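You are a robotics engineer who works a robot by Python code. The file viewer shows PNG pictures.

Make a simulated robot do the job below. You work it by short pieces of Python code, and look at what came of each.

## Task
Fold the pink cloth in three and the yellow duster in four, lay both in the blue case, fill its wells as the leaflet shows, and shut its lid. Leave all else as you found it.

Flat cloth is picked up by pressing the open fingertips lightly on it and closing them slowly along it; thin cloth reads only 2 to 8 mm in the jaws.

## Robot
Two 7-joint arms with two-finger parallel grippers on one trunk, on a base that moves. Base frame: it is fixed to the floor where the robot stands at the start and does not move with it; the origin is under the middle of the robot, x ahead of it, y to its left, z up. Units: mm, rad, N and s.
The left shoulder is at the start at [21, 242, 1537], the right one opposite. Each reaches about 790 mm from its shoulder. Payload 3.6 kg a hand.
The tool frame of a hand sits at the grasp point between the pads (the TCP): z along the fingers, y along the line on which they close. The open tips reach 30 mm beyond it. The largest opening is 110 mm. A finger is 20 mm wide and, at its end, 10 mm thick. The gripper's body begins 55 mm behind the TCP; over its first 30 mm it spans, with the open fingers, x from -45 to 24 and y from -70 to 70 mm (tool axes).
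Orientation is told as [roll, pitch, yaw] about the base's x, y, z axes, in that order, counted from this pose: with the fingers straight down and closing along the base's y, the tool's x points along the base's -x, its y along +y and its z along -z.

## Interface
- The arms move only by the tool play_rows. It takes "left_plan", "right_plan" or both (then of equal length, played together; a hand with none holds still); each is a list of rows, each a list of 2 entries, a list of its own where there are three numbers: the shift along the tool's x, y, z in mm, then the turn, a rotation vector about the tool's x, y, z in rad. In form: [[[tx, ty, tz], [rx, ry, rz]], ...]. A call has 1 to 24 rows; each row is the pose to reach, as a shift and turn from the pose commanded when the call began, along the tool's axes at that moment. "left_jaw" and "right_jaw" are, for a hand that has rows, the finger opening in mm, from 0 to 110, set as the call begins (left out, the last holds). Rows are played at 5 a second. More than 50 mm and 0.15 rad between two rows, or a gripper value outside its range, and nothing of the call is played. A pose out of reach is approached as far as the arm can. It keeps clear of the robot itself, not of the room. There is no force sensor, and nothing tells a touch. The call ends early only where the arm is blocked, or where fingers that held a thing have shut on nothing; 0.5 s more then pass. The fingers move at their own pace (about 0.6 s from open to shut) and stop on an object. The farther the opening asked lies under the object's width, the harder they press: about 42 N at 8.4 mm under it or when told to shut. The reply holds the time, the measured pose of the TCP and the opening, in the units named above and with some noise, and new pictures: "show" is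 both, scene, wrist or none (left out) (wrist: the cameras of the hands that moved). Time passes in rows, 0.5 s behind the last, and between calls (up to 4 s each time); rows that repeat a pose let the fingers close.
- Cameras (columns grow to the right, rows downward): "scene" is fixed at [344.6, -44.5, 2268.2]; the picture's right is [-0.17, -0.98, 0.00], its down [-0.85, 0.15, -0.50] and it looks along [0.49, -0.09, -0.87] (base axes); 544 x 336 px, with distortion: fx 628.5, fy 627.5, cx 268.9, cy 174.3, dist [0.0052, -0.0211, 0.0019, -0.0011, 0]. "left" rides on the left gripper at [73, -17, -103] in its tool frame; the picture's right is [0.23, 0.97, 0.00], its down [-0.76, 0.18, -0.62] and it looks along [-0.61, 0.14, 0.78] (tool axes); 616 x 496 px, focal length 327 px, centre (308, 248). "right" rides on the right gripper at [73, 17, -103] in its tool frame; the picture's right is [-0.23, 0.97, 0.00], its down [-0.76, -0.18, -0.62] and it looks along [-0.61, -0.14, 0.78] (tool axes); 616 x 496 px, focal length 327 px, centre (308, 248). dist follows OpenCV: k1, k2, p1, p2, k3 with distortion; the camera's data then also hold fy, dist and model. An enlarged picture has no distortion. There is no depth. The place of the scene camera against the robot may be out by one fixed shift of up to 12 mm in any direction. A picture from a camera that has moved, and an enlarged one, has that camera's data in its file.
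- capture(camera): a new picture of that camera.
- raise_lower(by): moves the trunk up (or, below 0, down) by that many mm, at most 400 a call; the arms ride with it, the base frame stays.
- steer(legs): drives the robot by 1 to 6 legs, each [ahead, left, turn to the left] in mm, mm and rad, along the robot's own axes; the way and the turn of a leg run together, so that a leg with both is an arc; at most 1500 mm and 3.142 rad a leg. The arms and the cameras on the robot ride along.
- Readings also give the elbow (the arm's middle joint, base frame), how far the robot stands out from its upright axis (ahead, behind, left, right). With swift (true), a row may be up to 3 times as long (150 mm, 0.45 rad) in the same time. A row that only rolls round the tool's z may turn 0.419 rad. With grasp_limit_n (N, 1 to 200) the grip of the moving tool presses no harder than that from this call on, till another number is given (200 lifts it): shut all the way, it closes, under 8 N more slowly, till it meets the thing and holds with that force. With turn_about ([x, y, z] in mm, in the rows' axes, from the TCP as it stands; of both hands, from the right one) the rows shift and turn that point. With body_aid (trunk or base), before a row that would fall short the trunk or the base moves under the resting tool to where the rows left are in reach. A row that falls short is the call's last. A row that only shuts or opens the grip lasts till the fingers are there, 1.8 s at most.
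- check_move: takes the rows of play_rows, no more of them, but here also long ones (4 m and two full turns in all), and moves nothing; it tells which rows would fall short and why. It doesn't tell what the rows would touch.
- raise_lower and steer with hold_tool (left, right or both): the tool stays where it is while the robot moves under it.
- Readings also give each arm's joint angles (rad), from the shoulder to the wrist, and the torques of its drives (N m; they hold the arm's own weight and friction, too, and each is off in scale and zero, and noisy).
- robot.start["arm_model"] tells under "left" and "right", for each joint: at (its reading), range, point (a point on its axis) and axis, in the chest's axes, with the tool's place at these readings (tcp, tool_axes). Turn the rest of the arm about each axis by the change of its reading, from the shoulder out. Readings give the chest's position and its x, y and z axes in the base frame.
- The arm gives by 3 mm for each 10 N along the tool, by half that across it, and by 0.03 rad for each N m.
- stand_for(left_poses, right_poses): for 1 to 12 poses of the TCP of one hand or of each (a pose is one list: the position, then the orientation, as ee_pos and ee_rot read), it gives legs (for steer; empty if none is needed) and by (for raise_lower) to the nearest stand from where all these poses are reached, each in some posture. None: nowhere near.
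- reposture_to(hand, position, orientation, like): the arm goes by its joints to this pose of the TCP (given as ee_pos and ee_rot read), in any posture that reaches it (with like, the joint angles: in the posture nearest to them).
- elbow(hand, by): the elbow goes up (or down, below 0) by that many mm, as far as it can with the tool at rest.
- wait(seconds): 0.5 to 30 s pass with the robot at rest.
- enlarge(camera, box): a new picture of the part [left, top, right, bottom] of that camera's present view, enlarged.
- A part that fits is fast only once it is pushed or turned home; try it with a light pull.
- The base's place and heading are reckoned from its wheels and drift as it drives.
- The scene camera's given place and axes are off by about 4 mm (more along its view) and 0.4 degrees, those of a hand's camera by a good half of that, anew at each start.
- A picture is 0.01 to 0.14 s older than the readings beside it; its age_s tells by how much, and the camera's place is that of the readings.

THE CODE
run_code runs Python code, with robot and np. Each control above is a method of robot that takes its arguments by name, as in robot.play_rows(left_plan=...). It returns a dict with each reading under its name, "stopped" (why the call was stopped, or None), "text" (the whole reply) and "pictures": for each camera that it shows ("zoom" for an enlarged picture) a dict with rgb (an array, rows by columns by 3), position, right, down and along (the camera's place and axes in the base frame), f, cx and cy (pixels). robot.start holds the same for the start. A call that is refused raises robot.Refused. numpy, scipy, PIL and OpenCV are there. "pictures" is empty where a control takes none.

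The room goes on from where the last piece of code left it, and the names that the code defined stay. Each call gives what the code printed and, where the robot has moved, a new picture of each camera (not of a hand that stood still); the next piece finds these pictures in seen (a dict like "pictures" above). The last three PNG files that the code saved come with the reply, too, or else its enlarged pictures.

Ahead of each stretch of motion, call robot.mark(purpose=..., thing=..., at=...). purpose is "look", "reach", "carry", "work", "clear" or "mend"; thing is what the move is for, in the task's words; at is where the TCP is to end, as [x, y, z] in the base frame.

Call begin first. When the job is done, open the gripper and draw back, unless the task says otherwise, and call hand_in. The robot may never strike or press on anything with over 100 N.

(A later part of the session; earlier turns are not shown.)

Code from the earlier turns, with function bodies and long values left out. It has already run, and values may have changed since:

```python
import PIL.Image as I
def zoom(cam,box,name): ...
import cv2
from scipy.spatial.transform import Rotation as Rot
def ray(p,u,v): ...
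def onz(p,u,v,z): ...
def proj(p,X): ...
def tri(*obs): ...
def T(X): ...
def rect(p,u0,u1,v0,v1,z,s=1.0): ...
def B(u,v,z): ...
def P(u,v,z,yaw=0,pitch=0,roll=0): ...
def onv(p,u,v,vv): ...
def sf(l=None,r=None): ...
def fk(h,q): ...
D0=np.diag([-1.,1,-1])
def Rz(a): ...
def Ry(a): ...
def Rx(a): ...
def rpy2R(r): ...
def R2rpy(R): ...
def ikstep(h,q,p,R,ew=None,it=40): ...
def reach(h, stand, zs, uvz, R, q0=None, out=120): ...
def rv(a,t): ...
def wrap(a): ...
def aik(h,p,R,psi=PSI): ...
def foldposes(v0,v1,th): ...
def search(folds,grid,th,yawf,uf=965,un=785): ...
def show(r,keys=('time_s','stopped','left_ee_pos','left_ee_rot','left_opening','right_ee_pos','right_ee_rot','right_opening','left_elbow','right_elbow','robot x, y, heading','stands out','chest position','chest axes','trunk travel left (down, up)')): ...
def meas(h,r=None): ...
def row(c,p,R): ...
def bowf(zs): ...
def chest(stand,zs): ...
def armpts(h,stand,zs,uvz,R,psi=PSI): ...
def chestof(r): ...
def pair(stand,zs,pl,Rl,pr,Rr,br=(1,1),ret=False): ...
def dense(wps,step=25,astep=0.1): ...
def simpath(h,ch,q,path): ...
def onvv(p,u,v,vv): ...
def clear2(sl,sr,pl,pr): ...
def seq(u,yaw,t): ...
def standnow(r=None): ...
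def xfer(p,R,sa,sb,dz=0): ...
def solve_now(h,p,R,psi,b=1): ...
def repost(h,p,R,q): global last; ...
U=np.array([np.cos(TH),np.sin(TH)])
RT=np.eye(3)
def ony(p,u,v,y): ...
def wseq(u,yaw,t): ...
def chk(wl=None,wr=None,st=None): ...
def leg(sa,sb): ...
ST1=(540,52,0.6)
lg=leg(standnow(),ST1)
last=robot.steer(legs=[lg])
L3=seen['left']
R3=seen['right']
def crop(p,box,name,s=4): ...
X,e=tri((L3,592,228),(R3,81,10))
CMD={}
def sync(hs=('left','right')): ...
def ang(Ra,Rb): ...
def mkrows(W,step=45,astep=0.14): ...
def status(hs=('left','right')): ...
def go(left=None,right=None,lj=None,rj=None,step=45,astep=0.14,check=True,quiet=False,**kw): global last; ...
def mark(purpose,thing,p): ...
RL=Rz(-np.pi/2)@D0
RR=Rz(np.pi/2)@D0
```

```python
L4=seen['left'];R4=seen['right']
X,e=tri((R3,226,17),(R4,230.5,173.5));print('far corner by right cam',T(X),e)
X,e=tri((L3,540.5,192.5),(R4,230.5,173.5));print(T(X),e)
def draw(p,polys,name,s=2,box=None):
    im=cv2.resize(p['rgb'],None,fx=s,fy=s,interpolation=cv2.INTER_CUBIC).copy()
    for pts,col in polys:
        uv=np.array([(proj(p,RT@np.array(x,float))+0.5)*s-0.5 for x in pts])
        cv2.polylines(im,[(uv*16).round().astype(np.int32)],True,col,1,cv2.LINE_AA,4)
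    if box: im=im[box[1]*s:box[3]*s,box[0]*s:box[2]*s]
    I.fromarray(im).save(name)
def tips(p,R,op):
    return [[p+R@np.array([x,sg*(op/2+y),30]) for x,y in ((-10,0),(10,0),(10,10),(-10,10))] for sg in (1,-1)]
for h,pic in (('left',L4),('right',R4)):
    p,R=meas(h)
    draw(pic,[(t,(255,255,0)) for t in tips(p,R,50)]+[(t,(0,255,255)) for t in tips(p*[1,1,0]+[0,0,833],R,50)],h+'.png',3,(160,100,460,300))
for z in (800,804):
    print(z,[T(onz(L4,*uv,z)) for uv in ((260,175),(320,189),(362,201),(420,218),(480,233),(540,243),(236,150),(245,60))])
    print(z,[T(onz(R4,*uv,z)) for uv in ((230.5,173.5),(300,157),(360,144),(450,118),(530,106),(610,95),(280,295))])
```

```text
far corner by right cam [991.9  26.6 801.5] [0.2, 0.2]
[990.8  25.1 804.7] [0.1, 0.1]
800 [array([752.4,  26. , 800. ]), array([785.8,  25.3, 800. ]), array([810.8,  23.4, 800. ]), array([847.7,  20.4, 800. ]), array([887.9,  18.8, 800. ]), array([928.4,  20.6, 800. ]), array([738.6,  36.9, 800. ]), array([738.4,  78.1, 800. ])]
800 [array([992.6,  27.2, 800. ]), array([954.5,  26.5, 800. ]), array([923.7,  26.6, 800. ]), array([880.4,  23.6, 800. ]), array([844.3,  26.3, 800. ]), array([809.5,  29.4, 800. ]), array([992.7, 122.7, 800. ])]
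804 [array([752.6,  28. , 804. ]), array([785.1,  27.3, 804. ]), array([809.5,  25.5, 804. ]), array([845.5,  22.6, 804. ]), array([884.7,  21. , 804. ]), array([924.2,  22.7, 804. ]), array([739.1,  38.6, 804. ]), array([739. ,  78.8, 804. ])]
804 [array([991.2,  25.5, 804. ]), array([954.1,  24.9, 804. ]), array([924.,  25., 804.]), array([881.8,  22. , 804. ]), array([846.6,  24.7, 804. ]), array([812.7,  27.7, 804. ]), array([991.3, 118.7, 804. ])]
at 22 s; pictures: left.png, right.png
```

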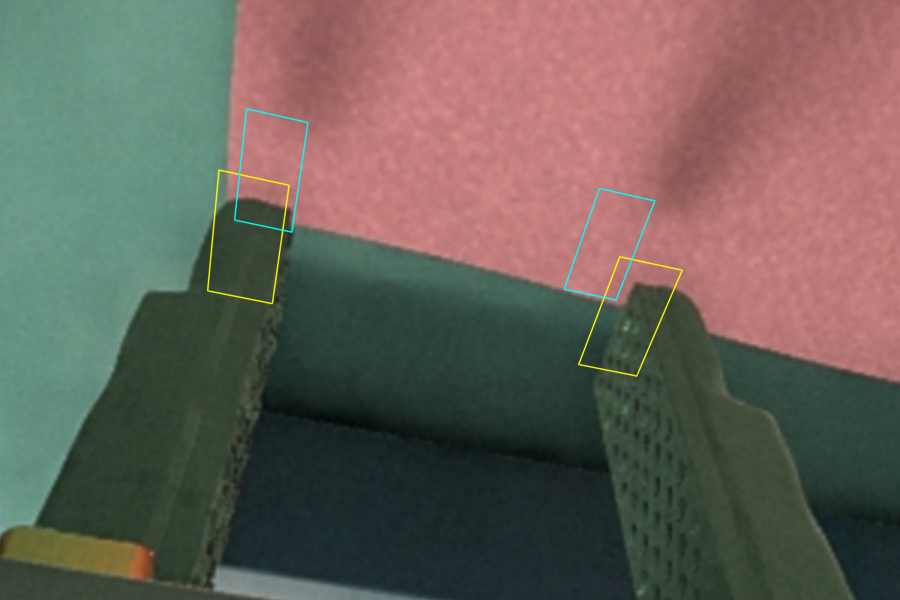

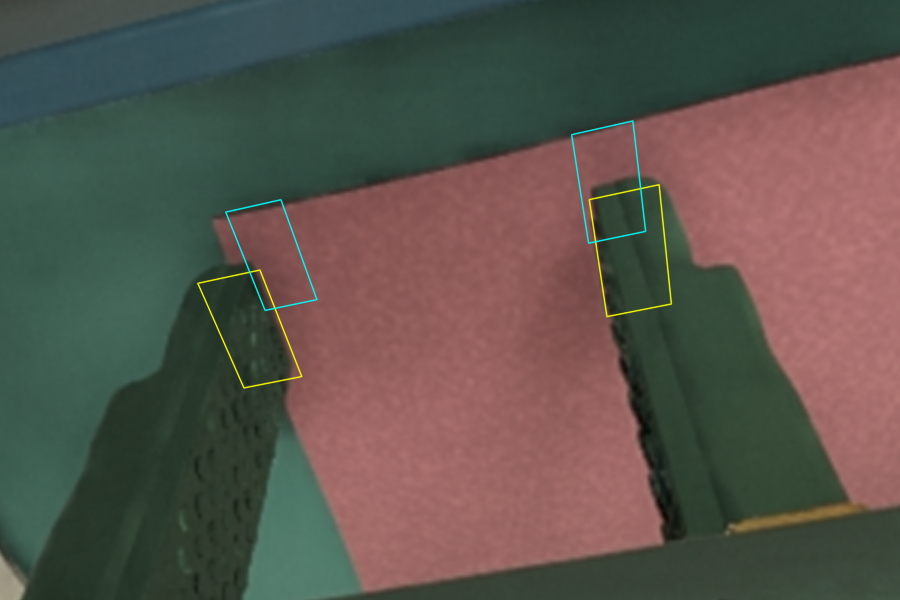

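```python
def jac(h,r=None):
    r=r or last;c,Rc=chestof(r);t,Rt,pts,ax=fk(h,r[h+'_joint angles'])
    M=RT.T@Rc
    return M@np.cross(ax,t-pts).T/1000
def tq(h,n=4):
    return np.mean([last[h+'_joint torques']]+[robot.capture(camera=h).get(h+'_joint torques',last[h+'_joint torques']) for _ in range(n-1)],0)
def force(h,t0,t=None):
    J=jac(h);d=(np.array(last[h+'_joint torques']) if t is None else t)-t0
    return -np.linalg.lstsq(J.T,d,rcond=None)[0]
mark('reach','pink cloth',(776,36,832))
go(left=[((776,36,838),RL)],right=[((953,35,838),RR)],step=10)
T0={h:np.array(last[h+'_joint torques']) for h in ('left','right')}
go(left=[((776,36,832),RL)],right=[((953,35,832),RR)],step=3)
for h in T0: print(h,force(h,T0[h]),np.array(last[h+'_joint torques'])-T0[h])
```

```text
t 22.7
left p [776.1  35.6 837.5] dp [ 0.1 -0.4 -0.5] drot(mrad) [4.  0.  3.5] open 50.2 q [1.155, -0.337, -1.936, 1.618, 1.597, -1.731, 0.452] elb [ 727.3  315.6 1079.9]
right p [953.4  34.3 838.2] dp [ 0.4 -0.7  0.2] drot(mrad) [3.  0.  3.9] open 50.0 q [0.826, 1.011, -1.318, 2.14, 1.447, -1.679, 0.653] elb [ 970.8 -247.6 1094.2]
t 23.3
left p [775.8  35.3 833.3] dp [-0.2 -0.7  1.3] drot(mrad) [2.  0.  3.5] open 50.2 q [1.145, -0.337, -1.943, 1.607, 1.585, -1.723, 0.443] elb [ 725.4  314.7 1077.8]
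right p [952.8  35.  832. ] dp [-0.2 -0.   0. ] drot(mrad) [3.  2.  3.9] open 50.0 q [0.813, 1.002, -1.321, 2.124, 1.429, -1.665, 0.644] elb [ 970.5 -246.7 1089.8]
left [-0.6  1.6  3.8] [-0.4 -0.2 -1.  -0.5  0.   0.  -0. ]
right [-1.4 -0.3  3.1] [-0.1  0.2 -0.5 -1.   0.  -0.  -0.1]
at 23 s; pictures: scene, right, left
```

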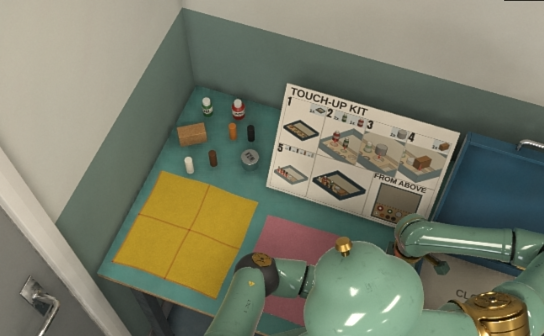

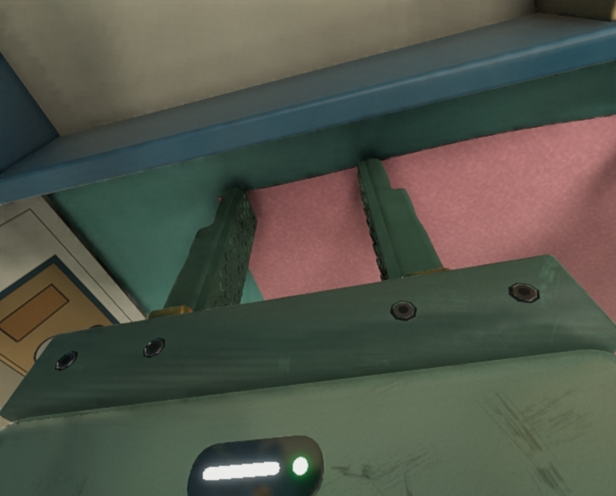

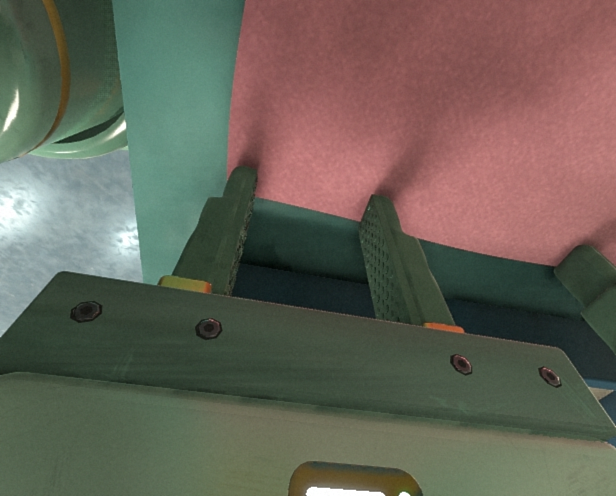

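```python
mark('work','pink cloth',(800,36,831))
pics=[]
for op in (38,26,14):
    d=(50-op)/2
    go(left=[((776+d,36,831),RL)],right=[((953-d,35,830),RR)],lj=op,rj=op,step=4,check=False,quiet=True,show='wrist')
    print(op,[(last[h+'_opening'],force(h,T0[h]),meas(h)[0]) for h in T0])
    pics.append(np.hstack([last['pictures'][h]['rgb'][100:300,160:460] for h in ('left','right')]))
I.fromarray(cv2.resize(np.vstack(pics),None,fx=1.6,fy=1.6,interpolation=cv2.INTER_CUBIC)).save('s.png')
```

```text
38 [(37.3, array([-0.7,  0.5,  5.1]), array([781.4,  35.1, 833.2])), (38.0, array([ 1.6, -0.3,  5.3]), array([948.2,  34.6, 831.7]))]
26 [(24.1, array([-2. , -0.5,  4.9]), array([786.8,  35.1, 833.4])), (25.0, array([ 1.2, -0.2,  5.5]), array([941.3,  35.3, 831.7]))]
14 [(14.5, array([-3.3,  1. ,  5.8]), array([793. ,  35.1, 833.3])), (13.8, array([ 2.3, -1.2,  6.3]), array([935.9,  34.5, 831.5]))]
at 26 s; pictures: scene, right, left, s.png
```

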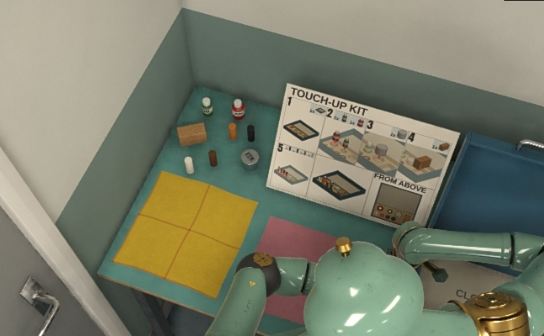

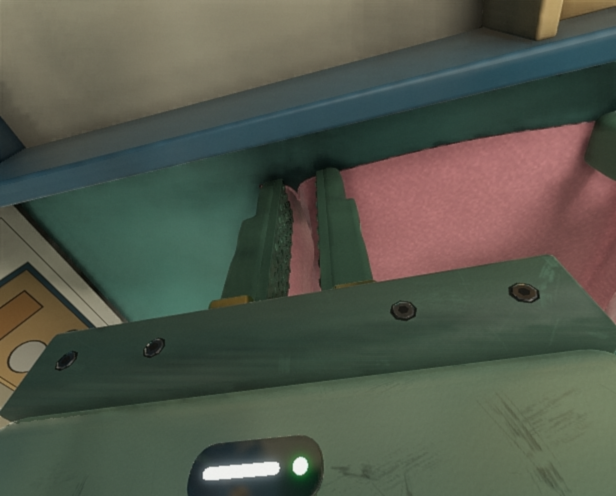

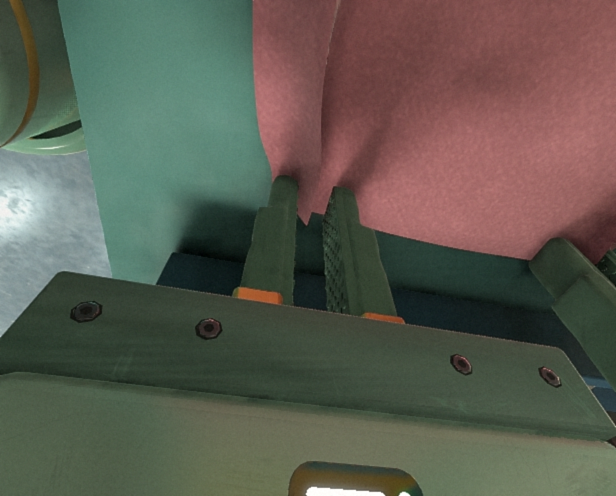

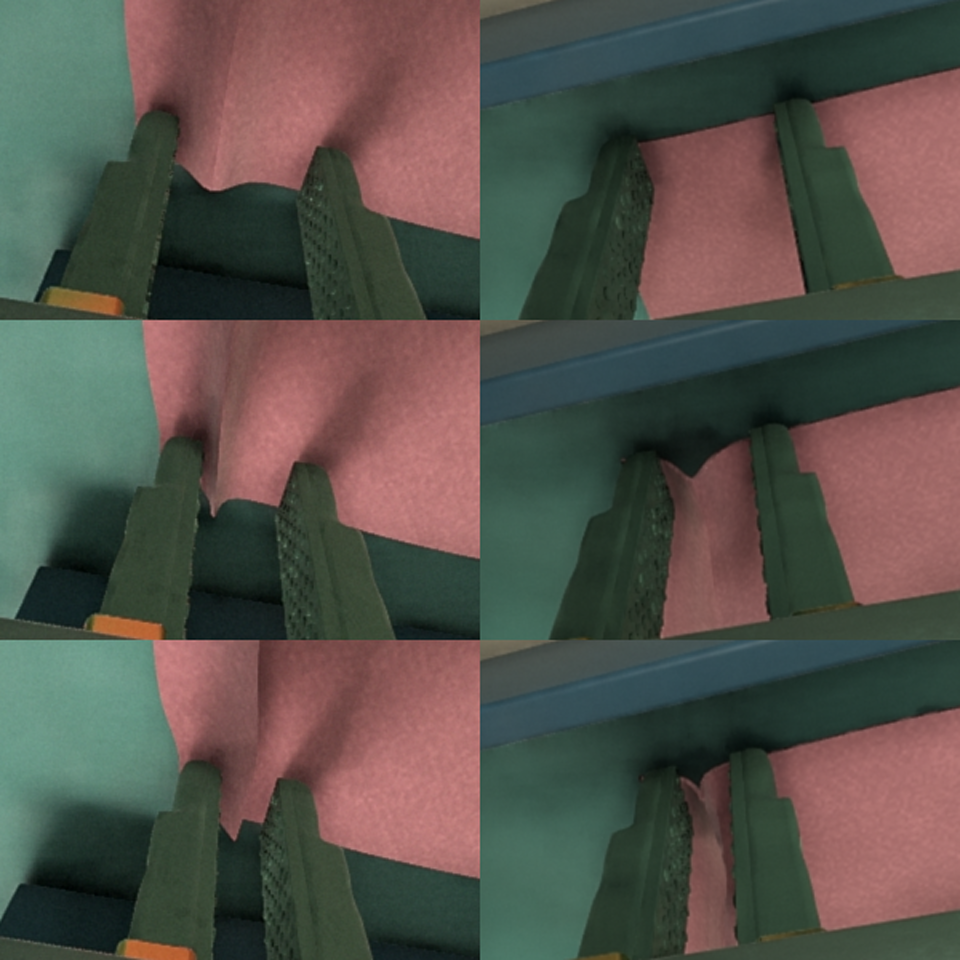

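```python
go(left=[((799,36,831.5),RL)],right=[((930,35,830.5),RR)],lj=0,rj=0,step=2,check=False,show='wrist')
def arcw(u,Rn,v0,v1,z0,H,angs,t,z1=None):
    out=[]
    for a in angs:
        s=np.sin(a)
        out.append(((u,(v0+v1)/2-(v1-v0)/2*np.cos(a),z0+H*s),Rx(t*s)@Rn))
    return out
an=np.radians([15,30,45,60,75,90])
go(left=arcw(799,RL,35.5,252,833,95,an,-0.12),right=arcw(930,RR,35.5,252,832,95,an,0.12),step=20)
```

```text
t 27.0
left p [798.1  35.4 833.3] dp [-0.9 -0.6  1.8] drot(mrad) [-4.  -0.   0.5] open 6.0 q [1.145, -0.349, -1.913, 1.527, 1.593, -1.707, 0.356] elb [ 726.7  310.7 1078.9]
right p [930.1  35.  831.6] dp [0.1 0.  1.1] drot(mrad) [ 2.  -5.  -4.1] open 2.3 q [0.794, 0.99, -1.346, 2.183, 1.389, -1.695, 0.735] elb [ 967.1 -245.2 1084.9]
t 30.0
left p [798.8 143.1 928.4] dp [-0.2 -0.6  0.4] drot(mrad) [ 8.  -2.  -3.3] open 2.4 q [1.361, 0.042, -1.705, 1.962, 1.782, -1.745, 0.312] elb [ 709.   439.4 1130.9]
right p [930.6 143.4 927.2] dp [ 0.6 -0.4  0.2] drot(mrad) [ 4.  -4.  -3.6] open 2.2 q [1.079, 0.757, -1.306, 2.171, 1.686, -1.892, 0.962] elb [1004.9 -159.3 1099.9]
at 30 s; pictures: scene, right, left
```

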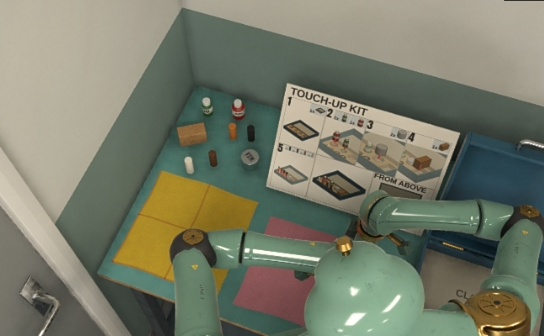

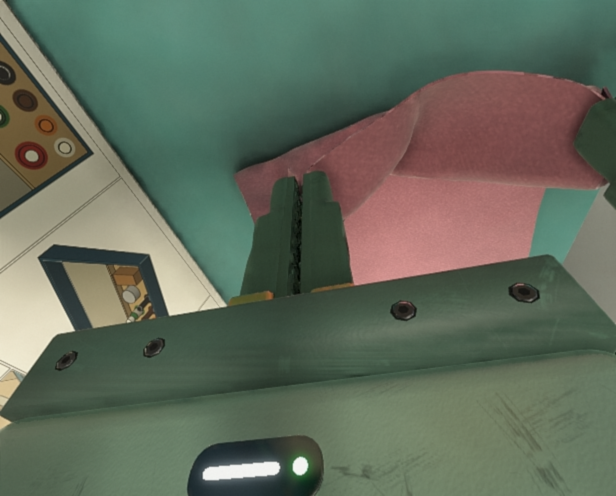

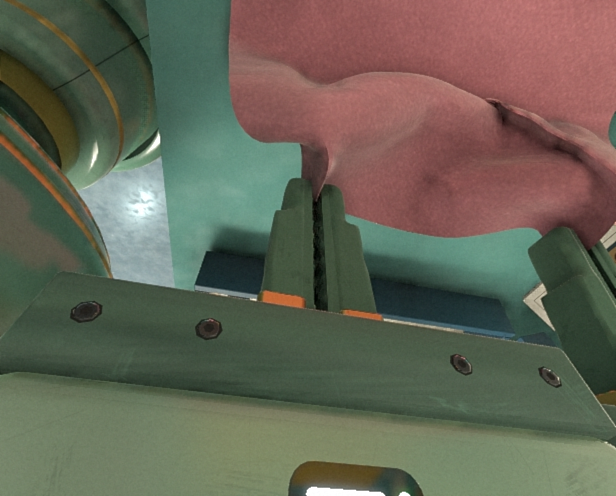

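```python
go(left=[((777,160,930),Rx(-0.12)@RL)],right=[((953,160,929),Rx(0.12)@RR)],step=10)
```

```text
t 31.3
left p [780.9 161.1 930.2] dp [3.9 1.1 0.2] drot(mrad) [ -1.  -11.9  -0. ] open 2.4 q [1.365, 0.12, -1.716, 2.065, 1.754, -1.735, 0.335] elb [ 695.5  460.5 1131.8]
right p [949.  159.9 928.6] dp [-4.  -0.1 -0.4] drot(mrad) [ 2.  13.9  3.6] open 2.2 q [1.101, 0.724, -1.286, 2.07, 1.723, -1.878, 0.881] elb [1007.2 -147.4 1100.9]
at 31 s; pictures: scene, right, left
```

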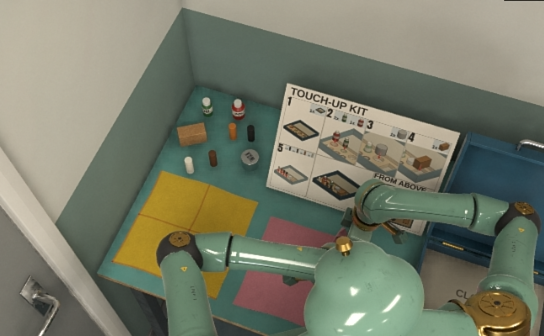

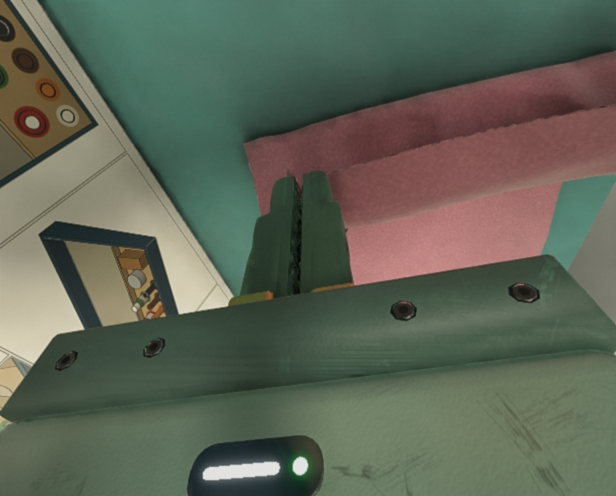

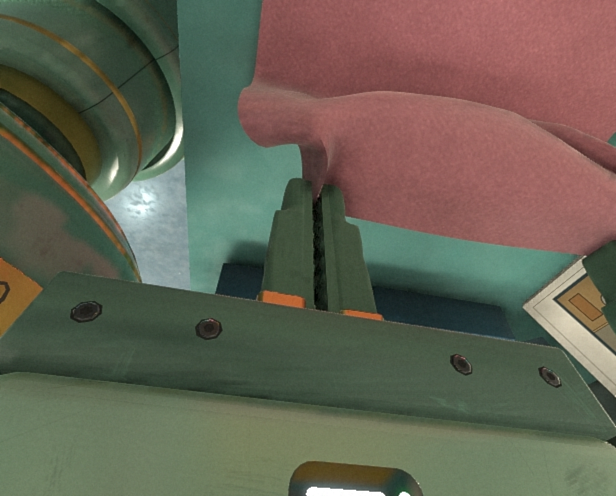

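```python
L5=seen['left'];R5=seen['right']
for z in (890,900):
    print(z,'R edge',T(onz(R5,480,130,z)),T(onz(R5,350,166,z)),'R row2',T(onz(R5,480,198,z)),T(onz(R5,360,226,z)),'L edge',T(onz(L5,350,218,z)),T(onz(L5,480,243,z)),'L row2',T(onz(L5,400,92,z)),T(onz(L5,500,108,z)))
print('crease',T(onz(R5,245,143,812)),T(onz(R5,430,95,812)),T(onz(R5,615,52,812)))
print([force(h,T0[h]) for h in T0])
z1=zoom('right',[220,90,440,267],'z1.png');z2=zoom('left',[220,60,440,237],'z2.png');z3=zoom('scene',[215,200,425,336],'z3.png')
```

```text
890 R edge [868.9 154.  890. ] [925.5 157.7 890. ] R row2 [863.5 192.4 890. ] [925.1 195.5 890. ] L edge [808.5 139.5 890. ] [885.8 139.5 890. ] L row2 [807.3 205.3 890. ] [848.9 208.9 890. ]
900 R edge [873.7 148.  900. ] [926.  151.3 900. ] R row2 [868.7 183.4 900. ] [925.7 186.3 900. ] L edge [805.2 147.4 900. ] [876.6 147.4 900. ] L row2 [804.  208.3 900. ] [842.5 211.6 900. ]
crease [989.1 171.7 812. ] [866.  169.3 812. ] [759.7 170.1 812. ]
[array([ 15.7, -12.2,  -9.7]), array([-14.1, -11.8,   0.7])]
at 32 s; pictures: z1.png, z2.png, z3.png
```

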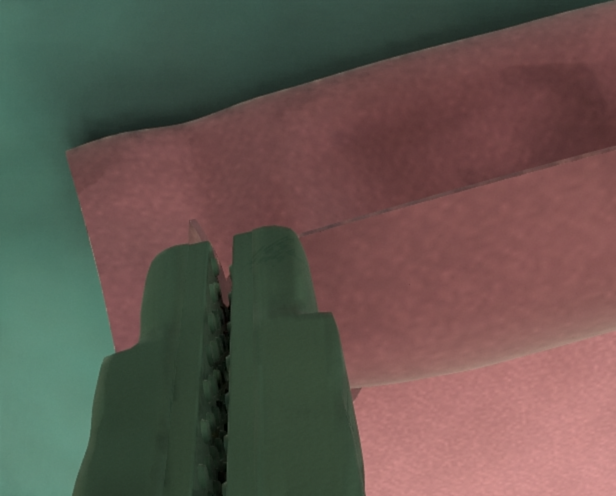

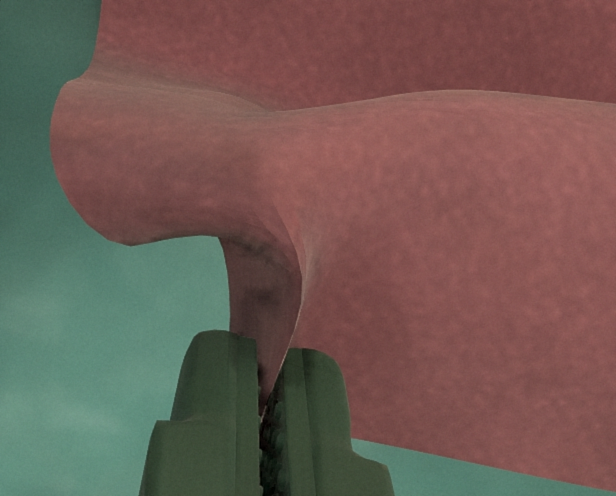

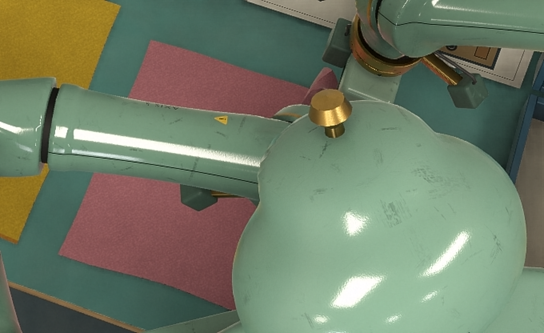

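```python
def both(v,z,ro,ul=782,ur=948,rl=None):
    return ((ul,v,z+1),Rx(ro if rl is None else rl)@RL),((ur,v,z),Rx(ro)@RR)
for ro in (-0.4,-0.6):
    w=[both(205,925,ro*0.4),both(245,905,ro*0.8),both(262,870,ro),both(262,850,ro)]
    chk([a for a,b in w],[b for a,b in w])
```

```text
every row is in reach
every row is in reach
at 32 s; pictures: scene
```

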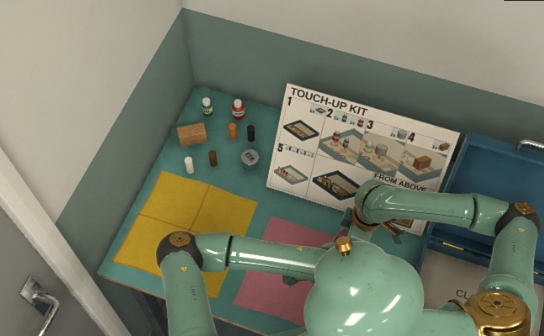

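```python
ro=-0.6
w=[both(205,925,ro*0.4),both(242,905,ro*0.8),both(258,872,ro)]
go([a for a,b in w],[b for a,b in w],step=15)
```

```text
t 34.4
left p [782.7 258.9 872.9] dp [ 0.7  0.9 -0.1] drot(mrad) [ 1.  -4.1  2.3] open 2.4 q [0.99, 0.597, -1.429, 1.918, 1.822, -1.356, -0.6] elb [ 547.3  533.4 1062. ]
right p [946.3 258.7 872.6] dp [-1.7  0.7  0.6] drot(mrad) [3.  1.7 2.8] open 2.2 q [1.321, -0.077, -1.705, 0.902, 2.276, -2.379, 0.951] elb [ 933.5   91.  1121. ]
at 34 s; pictures: scene, right, left
```

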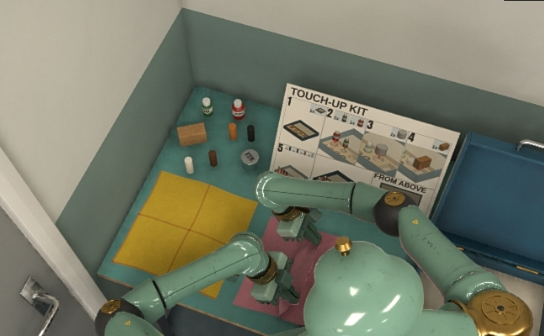

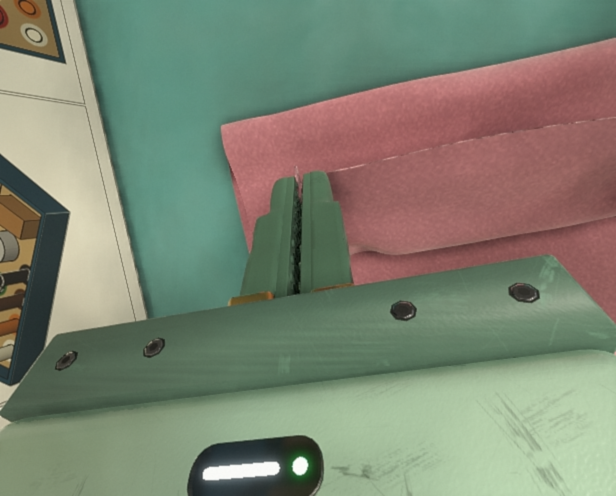

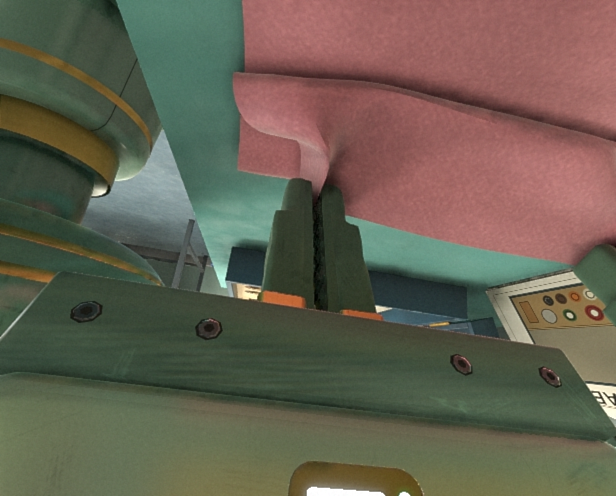

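```python
L6=seen['left'];R6=seen['right']
for z in (806,815):
    print(z,'crease R',[T(onz(R6,*uv,z)) for uv in ((221,125),(400,80),(615,38))],'L',T(onz(L6,238,170,z)),T(onz(L6,298,178,z)))
    print('  belly L',[T(onz(L6,*uv,z)) for uv in ((234,73),(380,82),(500,112),(610,141))])
for z in (835,850): print(z,'R silhouette',[T(onz(R6,*uv,z)) for uv in ((385,253),(500,240),(615,215))],'edge',T(onz(R6,480,135,z)),T(onz(L6,480,246,z)))
print('near edge',[T(onz(L6,*uv,803)) for uv in ((242,0),(244,65))])
z1=zoom('left',[200,40,420,217],'z1.png');z3=zoom('scene',[225,200,355,336],'z3.png')
```

```text
806 crease R [array([992.6, 186.7, 806. ]), array([887.5, 185.9, 806. ]), array([781. , 190.9, 806. ])] L [742.8 173.3 806. ] [783.2 179.5 806. ]
  belly L [array([741.8, 257. , 806. ]), array([802.9, 272.1, 806. ]), array([858.8, 273. , 806. ]), array([916.4, 273.2, 806. ])]
815 crease R [array([989.6, 189.9, 815. ]), array([889.3, 189.2, 815. ]), array([787.9, 193.9, 815. ])] L [744.7 189.8 815. ] [781.8 195.5 815. ]
  belly L [array([743.8, 266.7, 815. ]), array([799.9, 280.5, 815. ]), array([851.2, 281.4, 815. ]), array([904.2, 281.6, 815. ])]
835 R silhouette [array([913.9, 275.3, 835. ]), array([860.9, 278.5, 835. ]), array([811.8, 276. , 835. ])] edge [862.6 228.9 835. ] [909.5 192.5 835. ]
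850 R silhouette [array([915.2, 273.5, 850. ]), array([867. , 276.4, 850. ]), array([822.5, 274.1, 850. ])] edge [868.6 231.4 850. ] [883.2 226.  850. ]
near edge [array([744.7, 287.7, 803. ]), array([745.6, 259.7, 803. ])]
at 34 s; pictures: z1.png, z3.png
```

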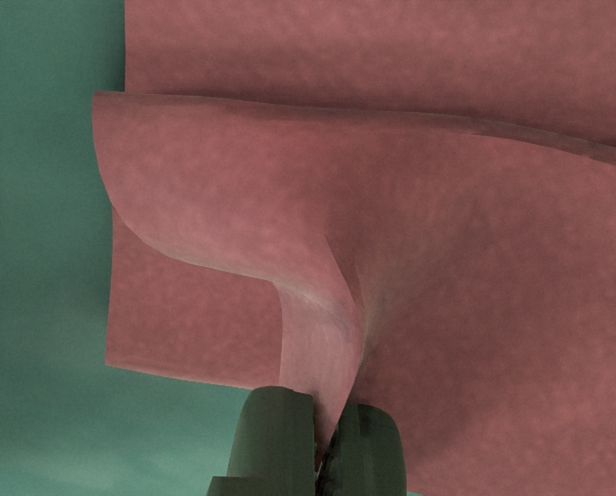

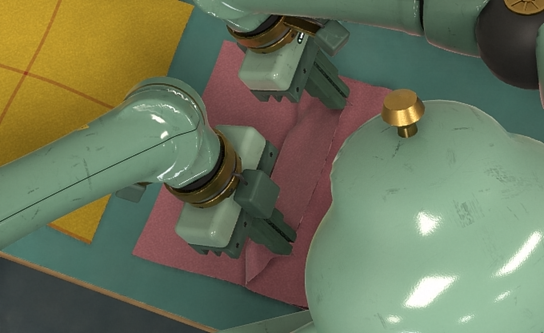

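```python
def eg(u,Rn,v,h,ro,sg=1):
    off=Rx(ro)@np.array([0,-12*sg,-32.])
    return (np.array([u,v,803+h])-off,Rx(ro)@Rn)
def egs(path,ul=782,ur=948,sg=1):
    return [eg(ul,RL,v,h+1,a,sg) for v,h,a,b in path],[eg(ur,RR,v,h,b,sg) for v,h,a,b in path]
for rr in (-0.5,-0.35,-0.2):
    path=[(190,105,-0.6,(rr-0.6)/2),(148,148,-0.6,rr),(112,110,-0.6,rr),(170,105,-0.8,-0.5),(210,80,-1.0,-0.6),(240,52,-1.1,-0.7)]
    chk(*egs(path))
```

```text
every row is in reach
every row is in reach
every row is in reach
at 34 s; pictures: scene
```

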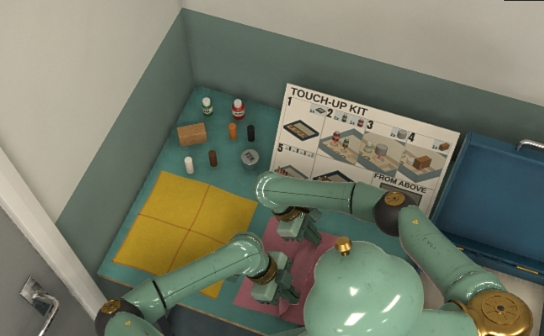

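```python
mark('mend','pink cloth',(865,140,930))
go(*egs([(190,105,-0.7,-0.55),(150,146,-0.8,-0.5),(116,112,-0.8,-0.5)]),step=20)
L7=seen_=last
for h in ('left','right'): pass
```

```text
t 36.8
left p [782.9 147.9 929.5] dp [ 0.9  0.6 -0.2] drot(mrad) [ 3.  -0.7  6.2] open 2.4 q [0.979, 0.419, -1.428, 2.019, 1.789, -1.251, -0.403] elb [ 588.5  498.6 1045.2]
right p [946.9 141.8 936.9] dp [-1.1 -0.1 -0.4] drot(mrad) [ 1.   4.4 -0.5] open 2.2 q [1.468, 0.433, -1.717, 1.74, 2.382, -2.332, 1.234] elb [1020.6  -40.1 1167. ]
at 37 s; pictures: scene, right, left
```

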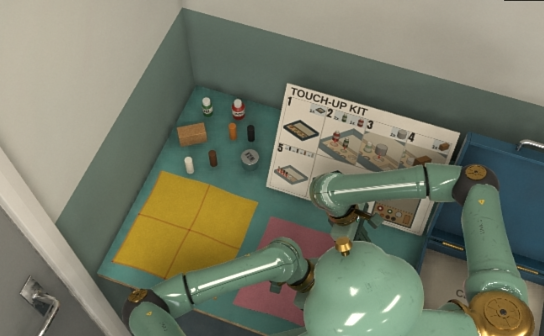

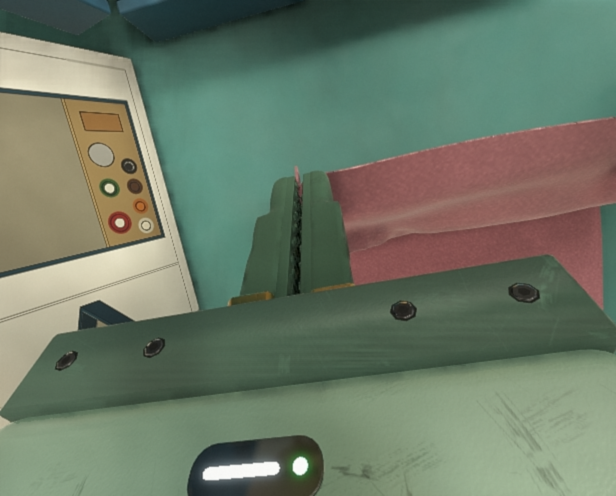

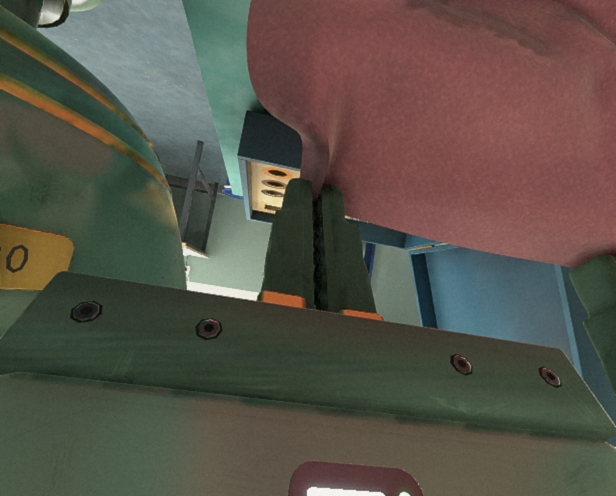

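```python
L7=seen['left'];R7=seen['right']
def onu(p,u,v,uu):
    o,d=ray(p,u,v);return T(o+d*(uu-o[:2]@U)/(d[:2]@U))
print(T(L7['position']),T(R7['position']))
for uv in ((300,135),(280,120),(260,100),(250,70),(248,35),(251,0)): print(uv,onu(L7,*uv,743),onu(L7,*uv,750))
for uv in ((602,212),(603,250),(603,300)): print(T(onz(R7,*uv,803)))
for uv in ((360,250),(480,230),(610,205)): print([T(onz(R7,*uv,z)) for z in (880,860,803)])
z3=zoom('scene',[225,200,355,336],'z3.png')
```

```text
[765.3 271.8 949.5] [ 928.6  127.1 1062.1]
(300, 135) [ 743.   609.5 1106.5] [ 750.   503.6 1057.3]
(280, 120) [  743.  -4777.2 -1565.7] [  750.  -3194.2  -777.1]
(260, 100) [743.  -18.5 790.7] [750.   72.5 840.5]
(250, 70) [743.   92.7 835.5] [750.  148.9 871.3]
(248, 35) [743.  124.6 839.1] [750.  170.7 873.7]
(251, 0) [743.  135.6 831. ] [750.  178.3 868.1]
[748.8 181.6 803. ]
[749.7 209.9 803. ]
[751.7 248.8 803. ]
[array([925.6, 162.8, 880. ]), array([925.2, 166.7, 860. ]), array([924.3, 177.9, 803. ])]
[array([861.5, 163.5, 880. ]), array([854.1, 167.5, 860. ]), array([833.1, 178.9, 803. ])]
[array([798.4, 162.5, 880. ]), array([784.1, 166.4, 860. ]), array([743.4, 177.5, 803. ])]
at 37 s; pictures: z3.png
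```

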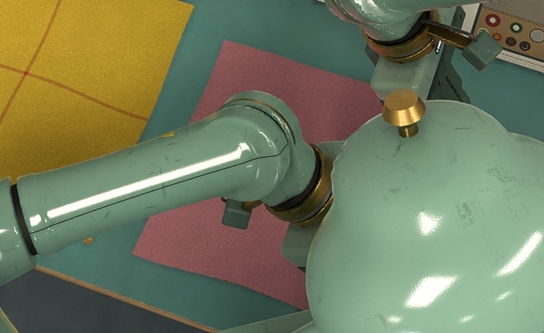

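```python
for rl,rr in ((-1.1,-0.7),(-1.2,-0.8),(-1.3,-0.9),(-1.3,-1.0)):
    path=[(108,102,-0.8,-0.5),(140,106,-0.9,-0.6),(170,96,(rl-0.9)/2,(rr-0.6)/2),(195,80,rl,rr),(212,62,rl,rr)]
    print(rl,rr);chk(*egs(path))
```

```text
-1.1 -0.7
every row is in reach
-1.2 -0.8
every row is in reach
-1.3 -0.9
every row is in reach
-1.3 -1.0
right hand would fall short: row 4, 5 (row 4: joint 5 at its end (1 is at the shoulder); short by 11.0 mm and 0.07 rad; the last pose is in reach with the trunk moved by -100.0 mm; with body_aid the robot looks for a place from which the rows are in reach)
at 37 s; pictures: scene
```

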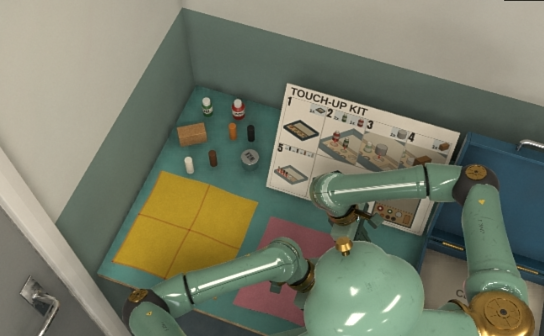

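```python
def chestdesk():
    c,Rc=chestof(last);return RT.T@c,RT.T@Rc
def sim(h,w,verbose=True):
    s=simpath(h,chestdesk(),last[h+'_joint angles'],dense([CMD[h]]+list(w),step=20,astep=0.08))
    if verbose: print(h,'err',s['err'].max().round(),'mg',s['mg'].min(0).round(2).tolist(),'Emin',s['E'].min(0),'Emax',s['E'].max(0),'Wmax',s['W'].max(0))
    return s
path=[(108,102,-0.8,-0.5),(140,106,-0.9,-0.6),(170,97,-1.0,-0.72),(195,82,-1.1,-0.85),(210,66,-1.1,-0.85)]
wl,wr=egs(path)
a=sim('left',wl);b=sim('right',wr)
assert a['E'][:,1].max()<610
mark('work','pink cloth',wl[-1][0])
go(wl,wr,step=15)
L8=last
```

```text
left err 0.0 mg [1.92, 0.8, 1.12, 0.52, 0.55, 1.53, 1.87] Emin [ 516.5  492.  1021.9] Emax [ 590.3  514.  1038.4] Wmax [ 782.1  413.3 1052.1]
right err 0.0 mg [1.48, 0.15, 0.59, 0.55, 0.14, 0.22, 1.77] Emin [ 895.2  -47.3 1124.7] Emax [1021.7  125.8 1167.5] Wmax [ 948.   384.7 1094.1]
t 40.0
left p [783.  244.4 874.1] dp [1.  0.5 0.3] drot(mrad) [ 4.  -3.2  6.7] open 2.4 q [0.761, 0.59, -1.232, 1.684, 2.297, -1.326, -1.129] elb [ 514.7  509.5 1020.9]
right p [946.5 242.  880.6] dp [-1.5  0.  -0.5] drot(mrad) [-2.   3.3 -1.8] open 2.2 q [1.346, -0.253, -1.965, 0.586, 2.655, -2.621, 0.993] elb [ 894.1  126.  1126. ]
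at 40 s; pictures: scene, right, left
```

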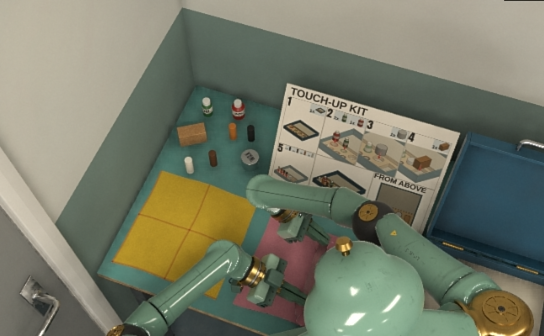

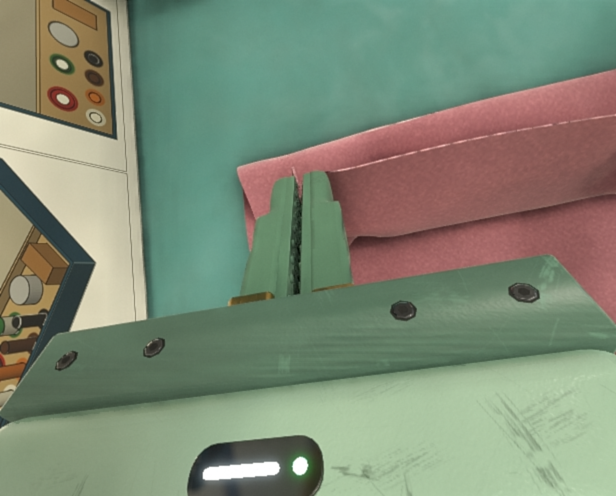

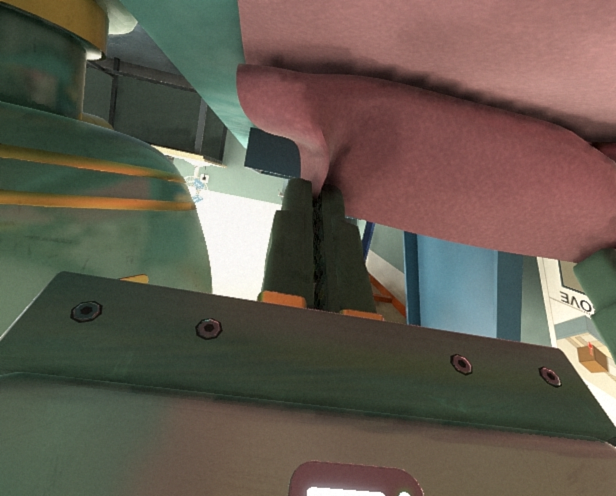

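```python
L8=seen['left'];R8=seen['right']
print('crease',[T(onz(R8,*uv,808)) for uv in ((237,167),(400,122),(615,69))])
for z in (815,830): print('belly',z,[T(onz(R8,*uv,z)) for uv in ((380,237),(500,218),(615,194))],[T(onz(L8,*uv,z)) for uv in ((240,65),(400,83),(550,125))])
```

```text
crease [array([994.9, 170.4, 808. ]), array([886.9, 165. , 808. ]), array([764.9, 162.6, 808. ])]
belly 815 [array([913.1, 235.7, 815. ]), array([848.5, 237.2, 815. ]), array([791.3, 235.6, 815. ])] [array([745.8, 221.4, 815. ]), array([804.4, 247.2, 815. ]), array([867.6, 245.2, 815. ])]
belly 830 [array([914.4, 238.5, 830. ]), array([854.9, 239.9, 830. ]), array([802.2, 238.4, 830. ])] [array([753. , 274.4, 830. ]), array([790.4, 290.9, 830. ]), array([830.8, 289.6, 830. ])]
at 40 s; pictures: none, as the robot has not moved
```

```python
path=[(168,92,-1.05,-0.8),(128,106,-1.0,-0.7),(98,94,-1.0,-0.7),(130,90,-1.05,-0.8),(155,78,-1.1,-0.85),(172,64,-1.1,-0.88)]
wl,wr=egs(path)
a=sim('left',wl);b=sim('right',wr);chk(wl,wr)
```

```text
left err 0.0 mg [1.9, 0.82, 1.19, 0.59, 0.61, 1.57, 1.92] Emin [ 519.8  481.4 1011.1] Emax [ 563.8  509.7 1024.9] Wmax [ 782.   397.7 1019.9]
right err 0.0 mg [1.44, 0.26, 0.56, 0.79, 0.18, 0.29, 1.77] Emin [ 927.   -10.1 1134.4] Emax [1012.9  106.6 1176.2] Wmax [ 948.   368.4 1071.1]
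every row is in reach
at 40 s; pictures: scene
```

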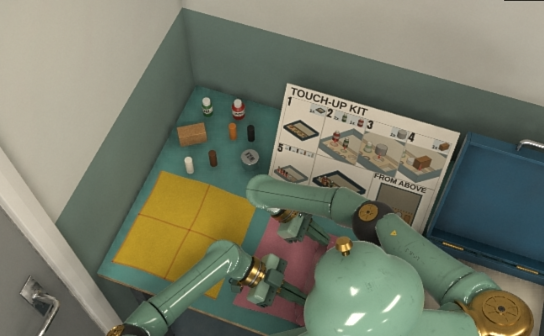

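```python
print(last['time_s'])
mark('mend','pink cloth',wl[-1][0])
go(wl,wr,step=18)
R9=robot.capture(camera='right')['pictures']['right']
```

```text
40.0
t 43.4
left p [782.9 205.8 872.4] dp [ 0.9 -0.2  0.6] drot(mrad) [ 0.  -2.3  7. ] open 2.4 q [0.737, 0.532, -1.258, 1.723, 2.196, -1.253, -1.075] elb [ 522.8  496.1 1010.1]
right p [947.1 204.2 878.8] dp [-0.9 -0.1  0.7] drot(mrad) [ 6.   4.5 -3.5] open 2.2 q [1.412, -0.093, -2.035, 0.913, 2.683, -2.513, 1.066] elb [ 937.4   95.6 1140. ]
at 43 s; pictures: scene, right, left
```

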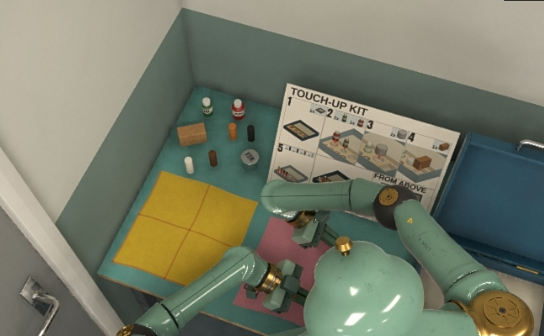

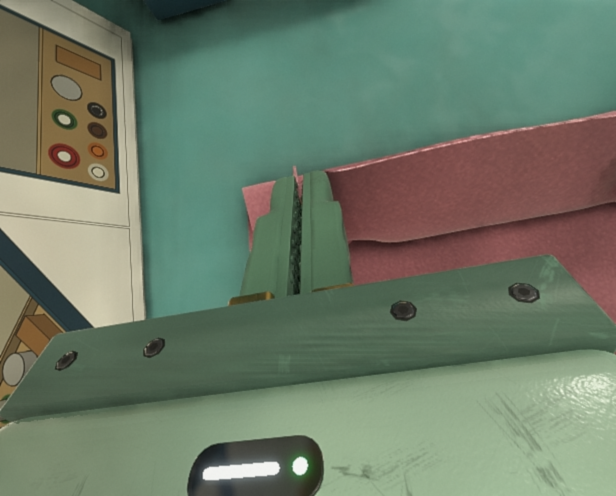

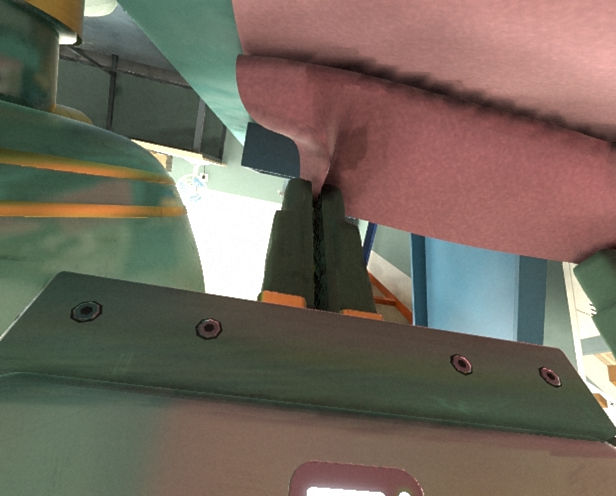

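```python
L9=seen['left'];R9=seen['right']
print('crease',[T(onz(R9,*uv,808)) for uv in ((243,187),(275,181),(420,148),(615,111))])
for z in (806,815): print('belly',z,[T(onz(R9,*uv,z)) for uv in ((380,242),(500,224),(615,203))],[T(onz(L9,*uv,z)) for uv in ((240,55),(400,83),(550,128))])
z1=zoom('right',[220,90,620,270],'z1.png')
```

```text
crease [array([992.5, 146.5, 808. ]), array([970.8, 147. , 808. ]), array([879.2, 145.8, 808. ]), array([773.1, 148.8, 808. ])]
belly 806 [array([913.3, 198.2, 806. ]), array([846.5, 200.2, 806. ]), array([787.7, 199.9, 806. ])] [array([743.3, 169.8, 806. ]), array([811.2, 186.8, 806. ]), array([889.3, 180.8, 806. ])]
belly 815 [array([914.1, 199.9, 815. ]), array([850.3, 201.8, 815. ]), array([794.3, 201.6, 815. ])] [array([747.4, 199.4, 815. ]), array([802.7, 213.2, 815. ]), array([866.3, 208.4, 815. ])]
Traceback (most recent call last):
  File "code45", line 4, in <module>
    z1=zoom('right',[220,90,620,270],'z1.png')
  File "code1", line 5, in zoom
    r=robot.enlarge(camera=cam,box=box)
Refused: 620 is not a number from 0 to 616
at 43 s; pictures: none, as the robot has not moved
```

```python
wl=[((782,228,872),Rx(-1.1)@RL),((782,268,880),Rx(-0.97)@RL),((782,305,895),Rx(-0.83)@RL),((782,330,905),Rx(-0.69)@RL),((782,345,910),Rx(-0.55)@RL)]
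wr=[((948,226,878),Rx(-0.88)@RR),((948,262,884),Rx(-0.74)@RR),((948,290,895),Rx(-0.60)@RR),((948,308,903),Rx(-0.46)@RR),((948,320,908),Rx(-0.32)@RR)]
a=sim('left',wl);b=sim('right',wr)
assert a['E'][:,1].max()<620
mark('clear','pink cloth',wl[-1][0])
go(wl,wr,lj=50,rj=50,step=48,astep=0.145)
```

```text
left err 0.0 mg [1.89, 0.95, 1.22, 0.61, 0.6, 1.36, 1.89] Emin [ 513.7  499.7 1012.6] Emax [ 521.4  563.3 1099.3] Wmax [ 782.1  450.9 1072. ]
right err 0.0 mg [1.51, 0.16, 0.52, 0.58, 0.16, 0.29, 1.96] Emin [ 899.6   99.4 1130.8] Emax [ 942.5  126.9 1160.3] Wmax [ 948.   397.2 1088.3]
t 45.6
left p [781.3 343.9 910.7] dp [-0.7 -1.1  0.7] drot(mrad) [ 0.  -1.7  2.6] open 49.8 q [1.072, 0.754, -1.335, 1.908, 2.032, -1.511, -0.696] elb [ 518.2  563.  1097.9]
right p [947.7 319.1 907.6] dp [-0.3 -0.9 -0.4] drot(mrad) [-1.  -0.9 -0.8] open 50.2 q [1.454, -0.08, -1.728, 0.956, 2.166, -2.025, 0.763] elb [ 942.9   98.6 1160. ]
at 46 s; pictures: scene, right, left
```

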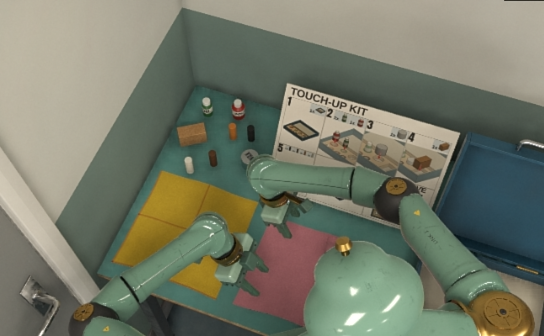

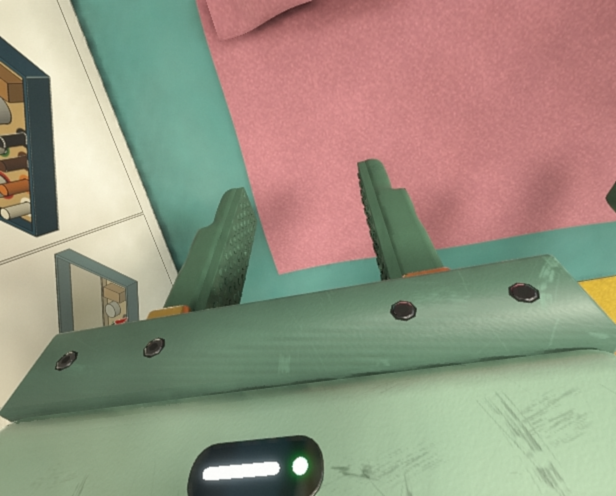

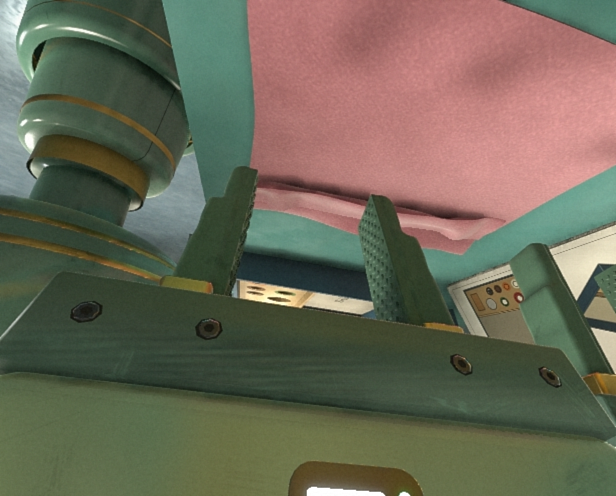

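```python
L10=seen['left'];R10=seen['right']
z1=zoom('left',[230,130,530,290],'z1.png');z2=zoom('right',[180,0,350,100],'z2.png');z3=zoom('left',[400,170,530,275],'z3.png')
for z in (805,815,825): print(z,[T(onz(R10,*uv,z)) for uv in ((218,39),(265,22),(305,0))],[T(onz(L10,*uv,z)) for uv in ((505,221),(465,254),(260,180),(256,205))])
print([T(onz(R10,*uv,803)) for uv in ((279,274),(440,250),(610,222))],[T(onz(L10,*uv,803)) for uv in ((520,0),(615,42))])
```

```text
805 [array([986.9, 219.9, 805. ]), array([957. , 218.3, 805. ]), array([931.9, 213.4, 805. ])] [array([988.8, 214.4, 805. ]), array([1010.8,  123.6,  805. ]), array([754.1, 195.9, 805. ]), array([753. , 144.5, 805. ])]
815 [array([984.3, 222.7, 815. ]), array([955.7, 221.1, 815. ]), array([931.7, 216.5, 815. ])] [array([974.4, 230.1, 815. ]), array([995. , 145.2, 815. ]), array([754.8, 212.8, 815. ]), array([753.8, 164.7, 815. ])]
825 [array([981.7, 225.5, 825. ]), array([954.5, 224. , 825. ]), array([931.6, 219.6, 825. ])] [array([960. , 245.8, 825. ]), array([979.2, 166.7, 825. ]), array([755.4, 229.7, 825. ]), array([754.5, 184.9, 825. ])]
[array([989.5, 377.8, 803. ]), array([870.5, 380.8, 803. ]), array([760.5, 381.6, 803. ])] [array([853.8, 381.8, 803. ]), array([907.2, 377.8, 803. ])]
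at 46 s; pictures: z1.png, z2.png, z3.png
```

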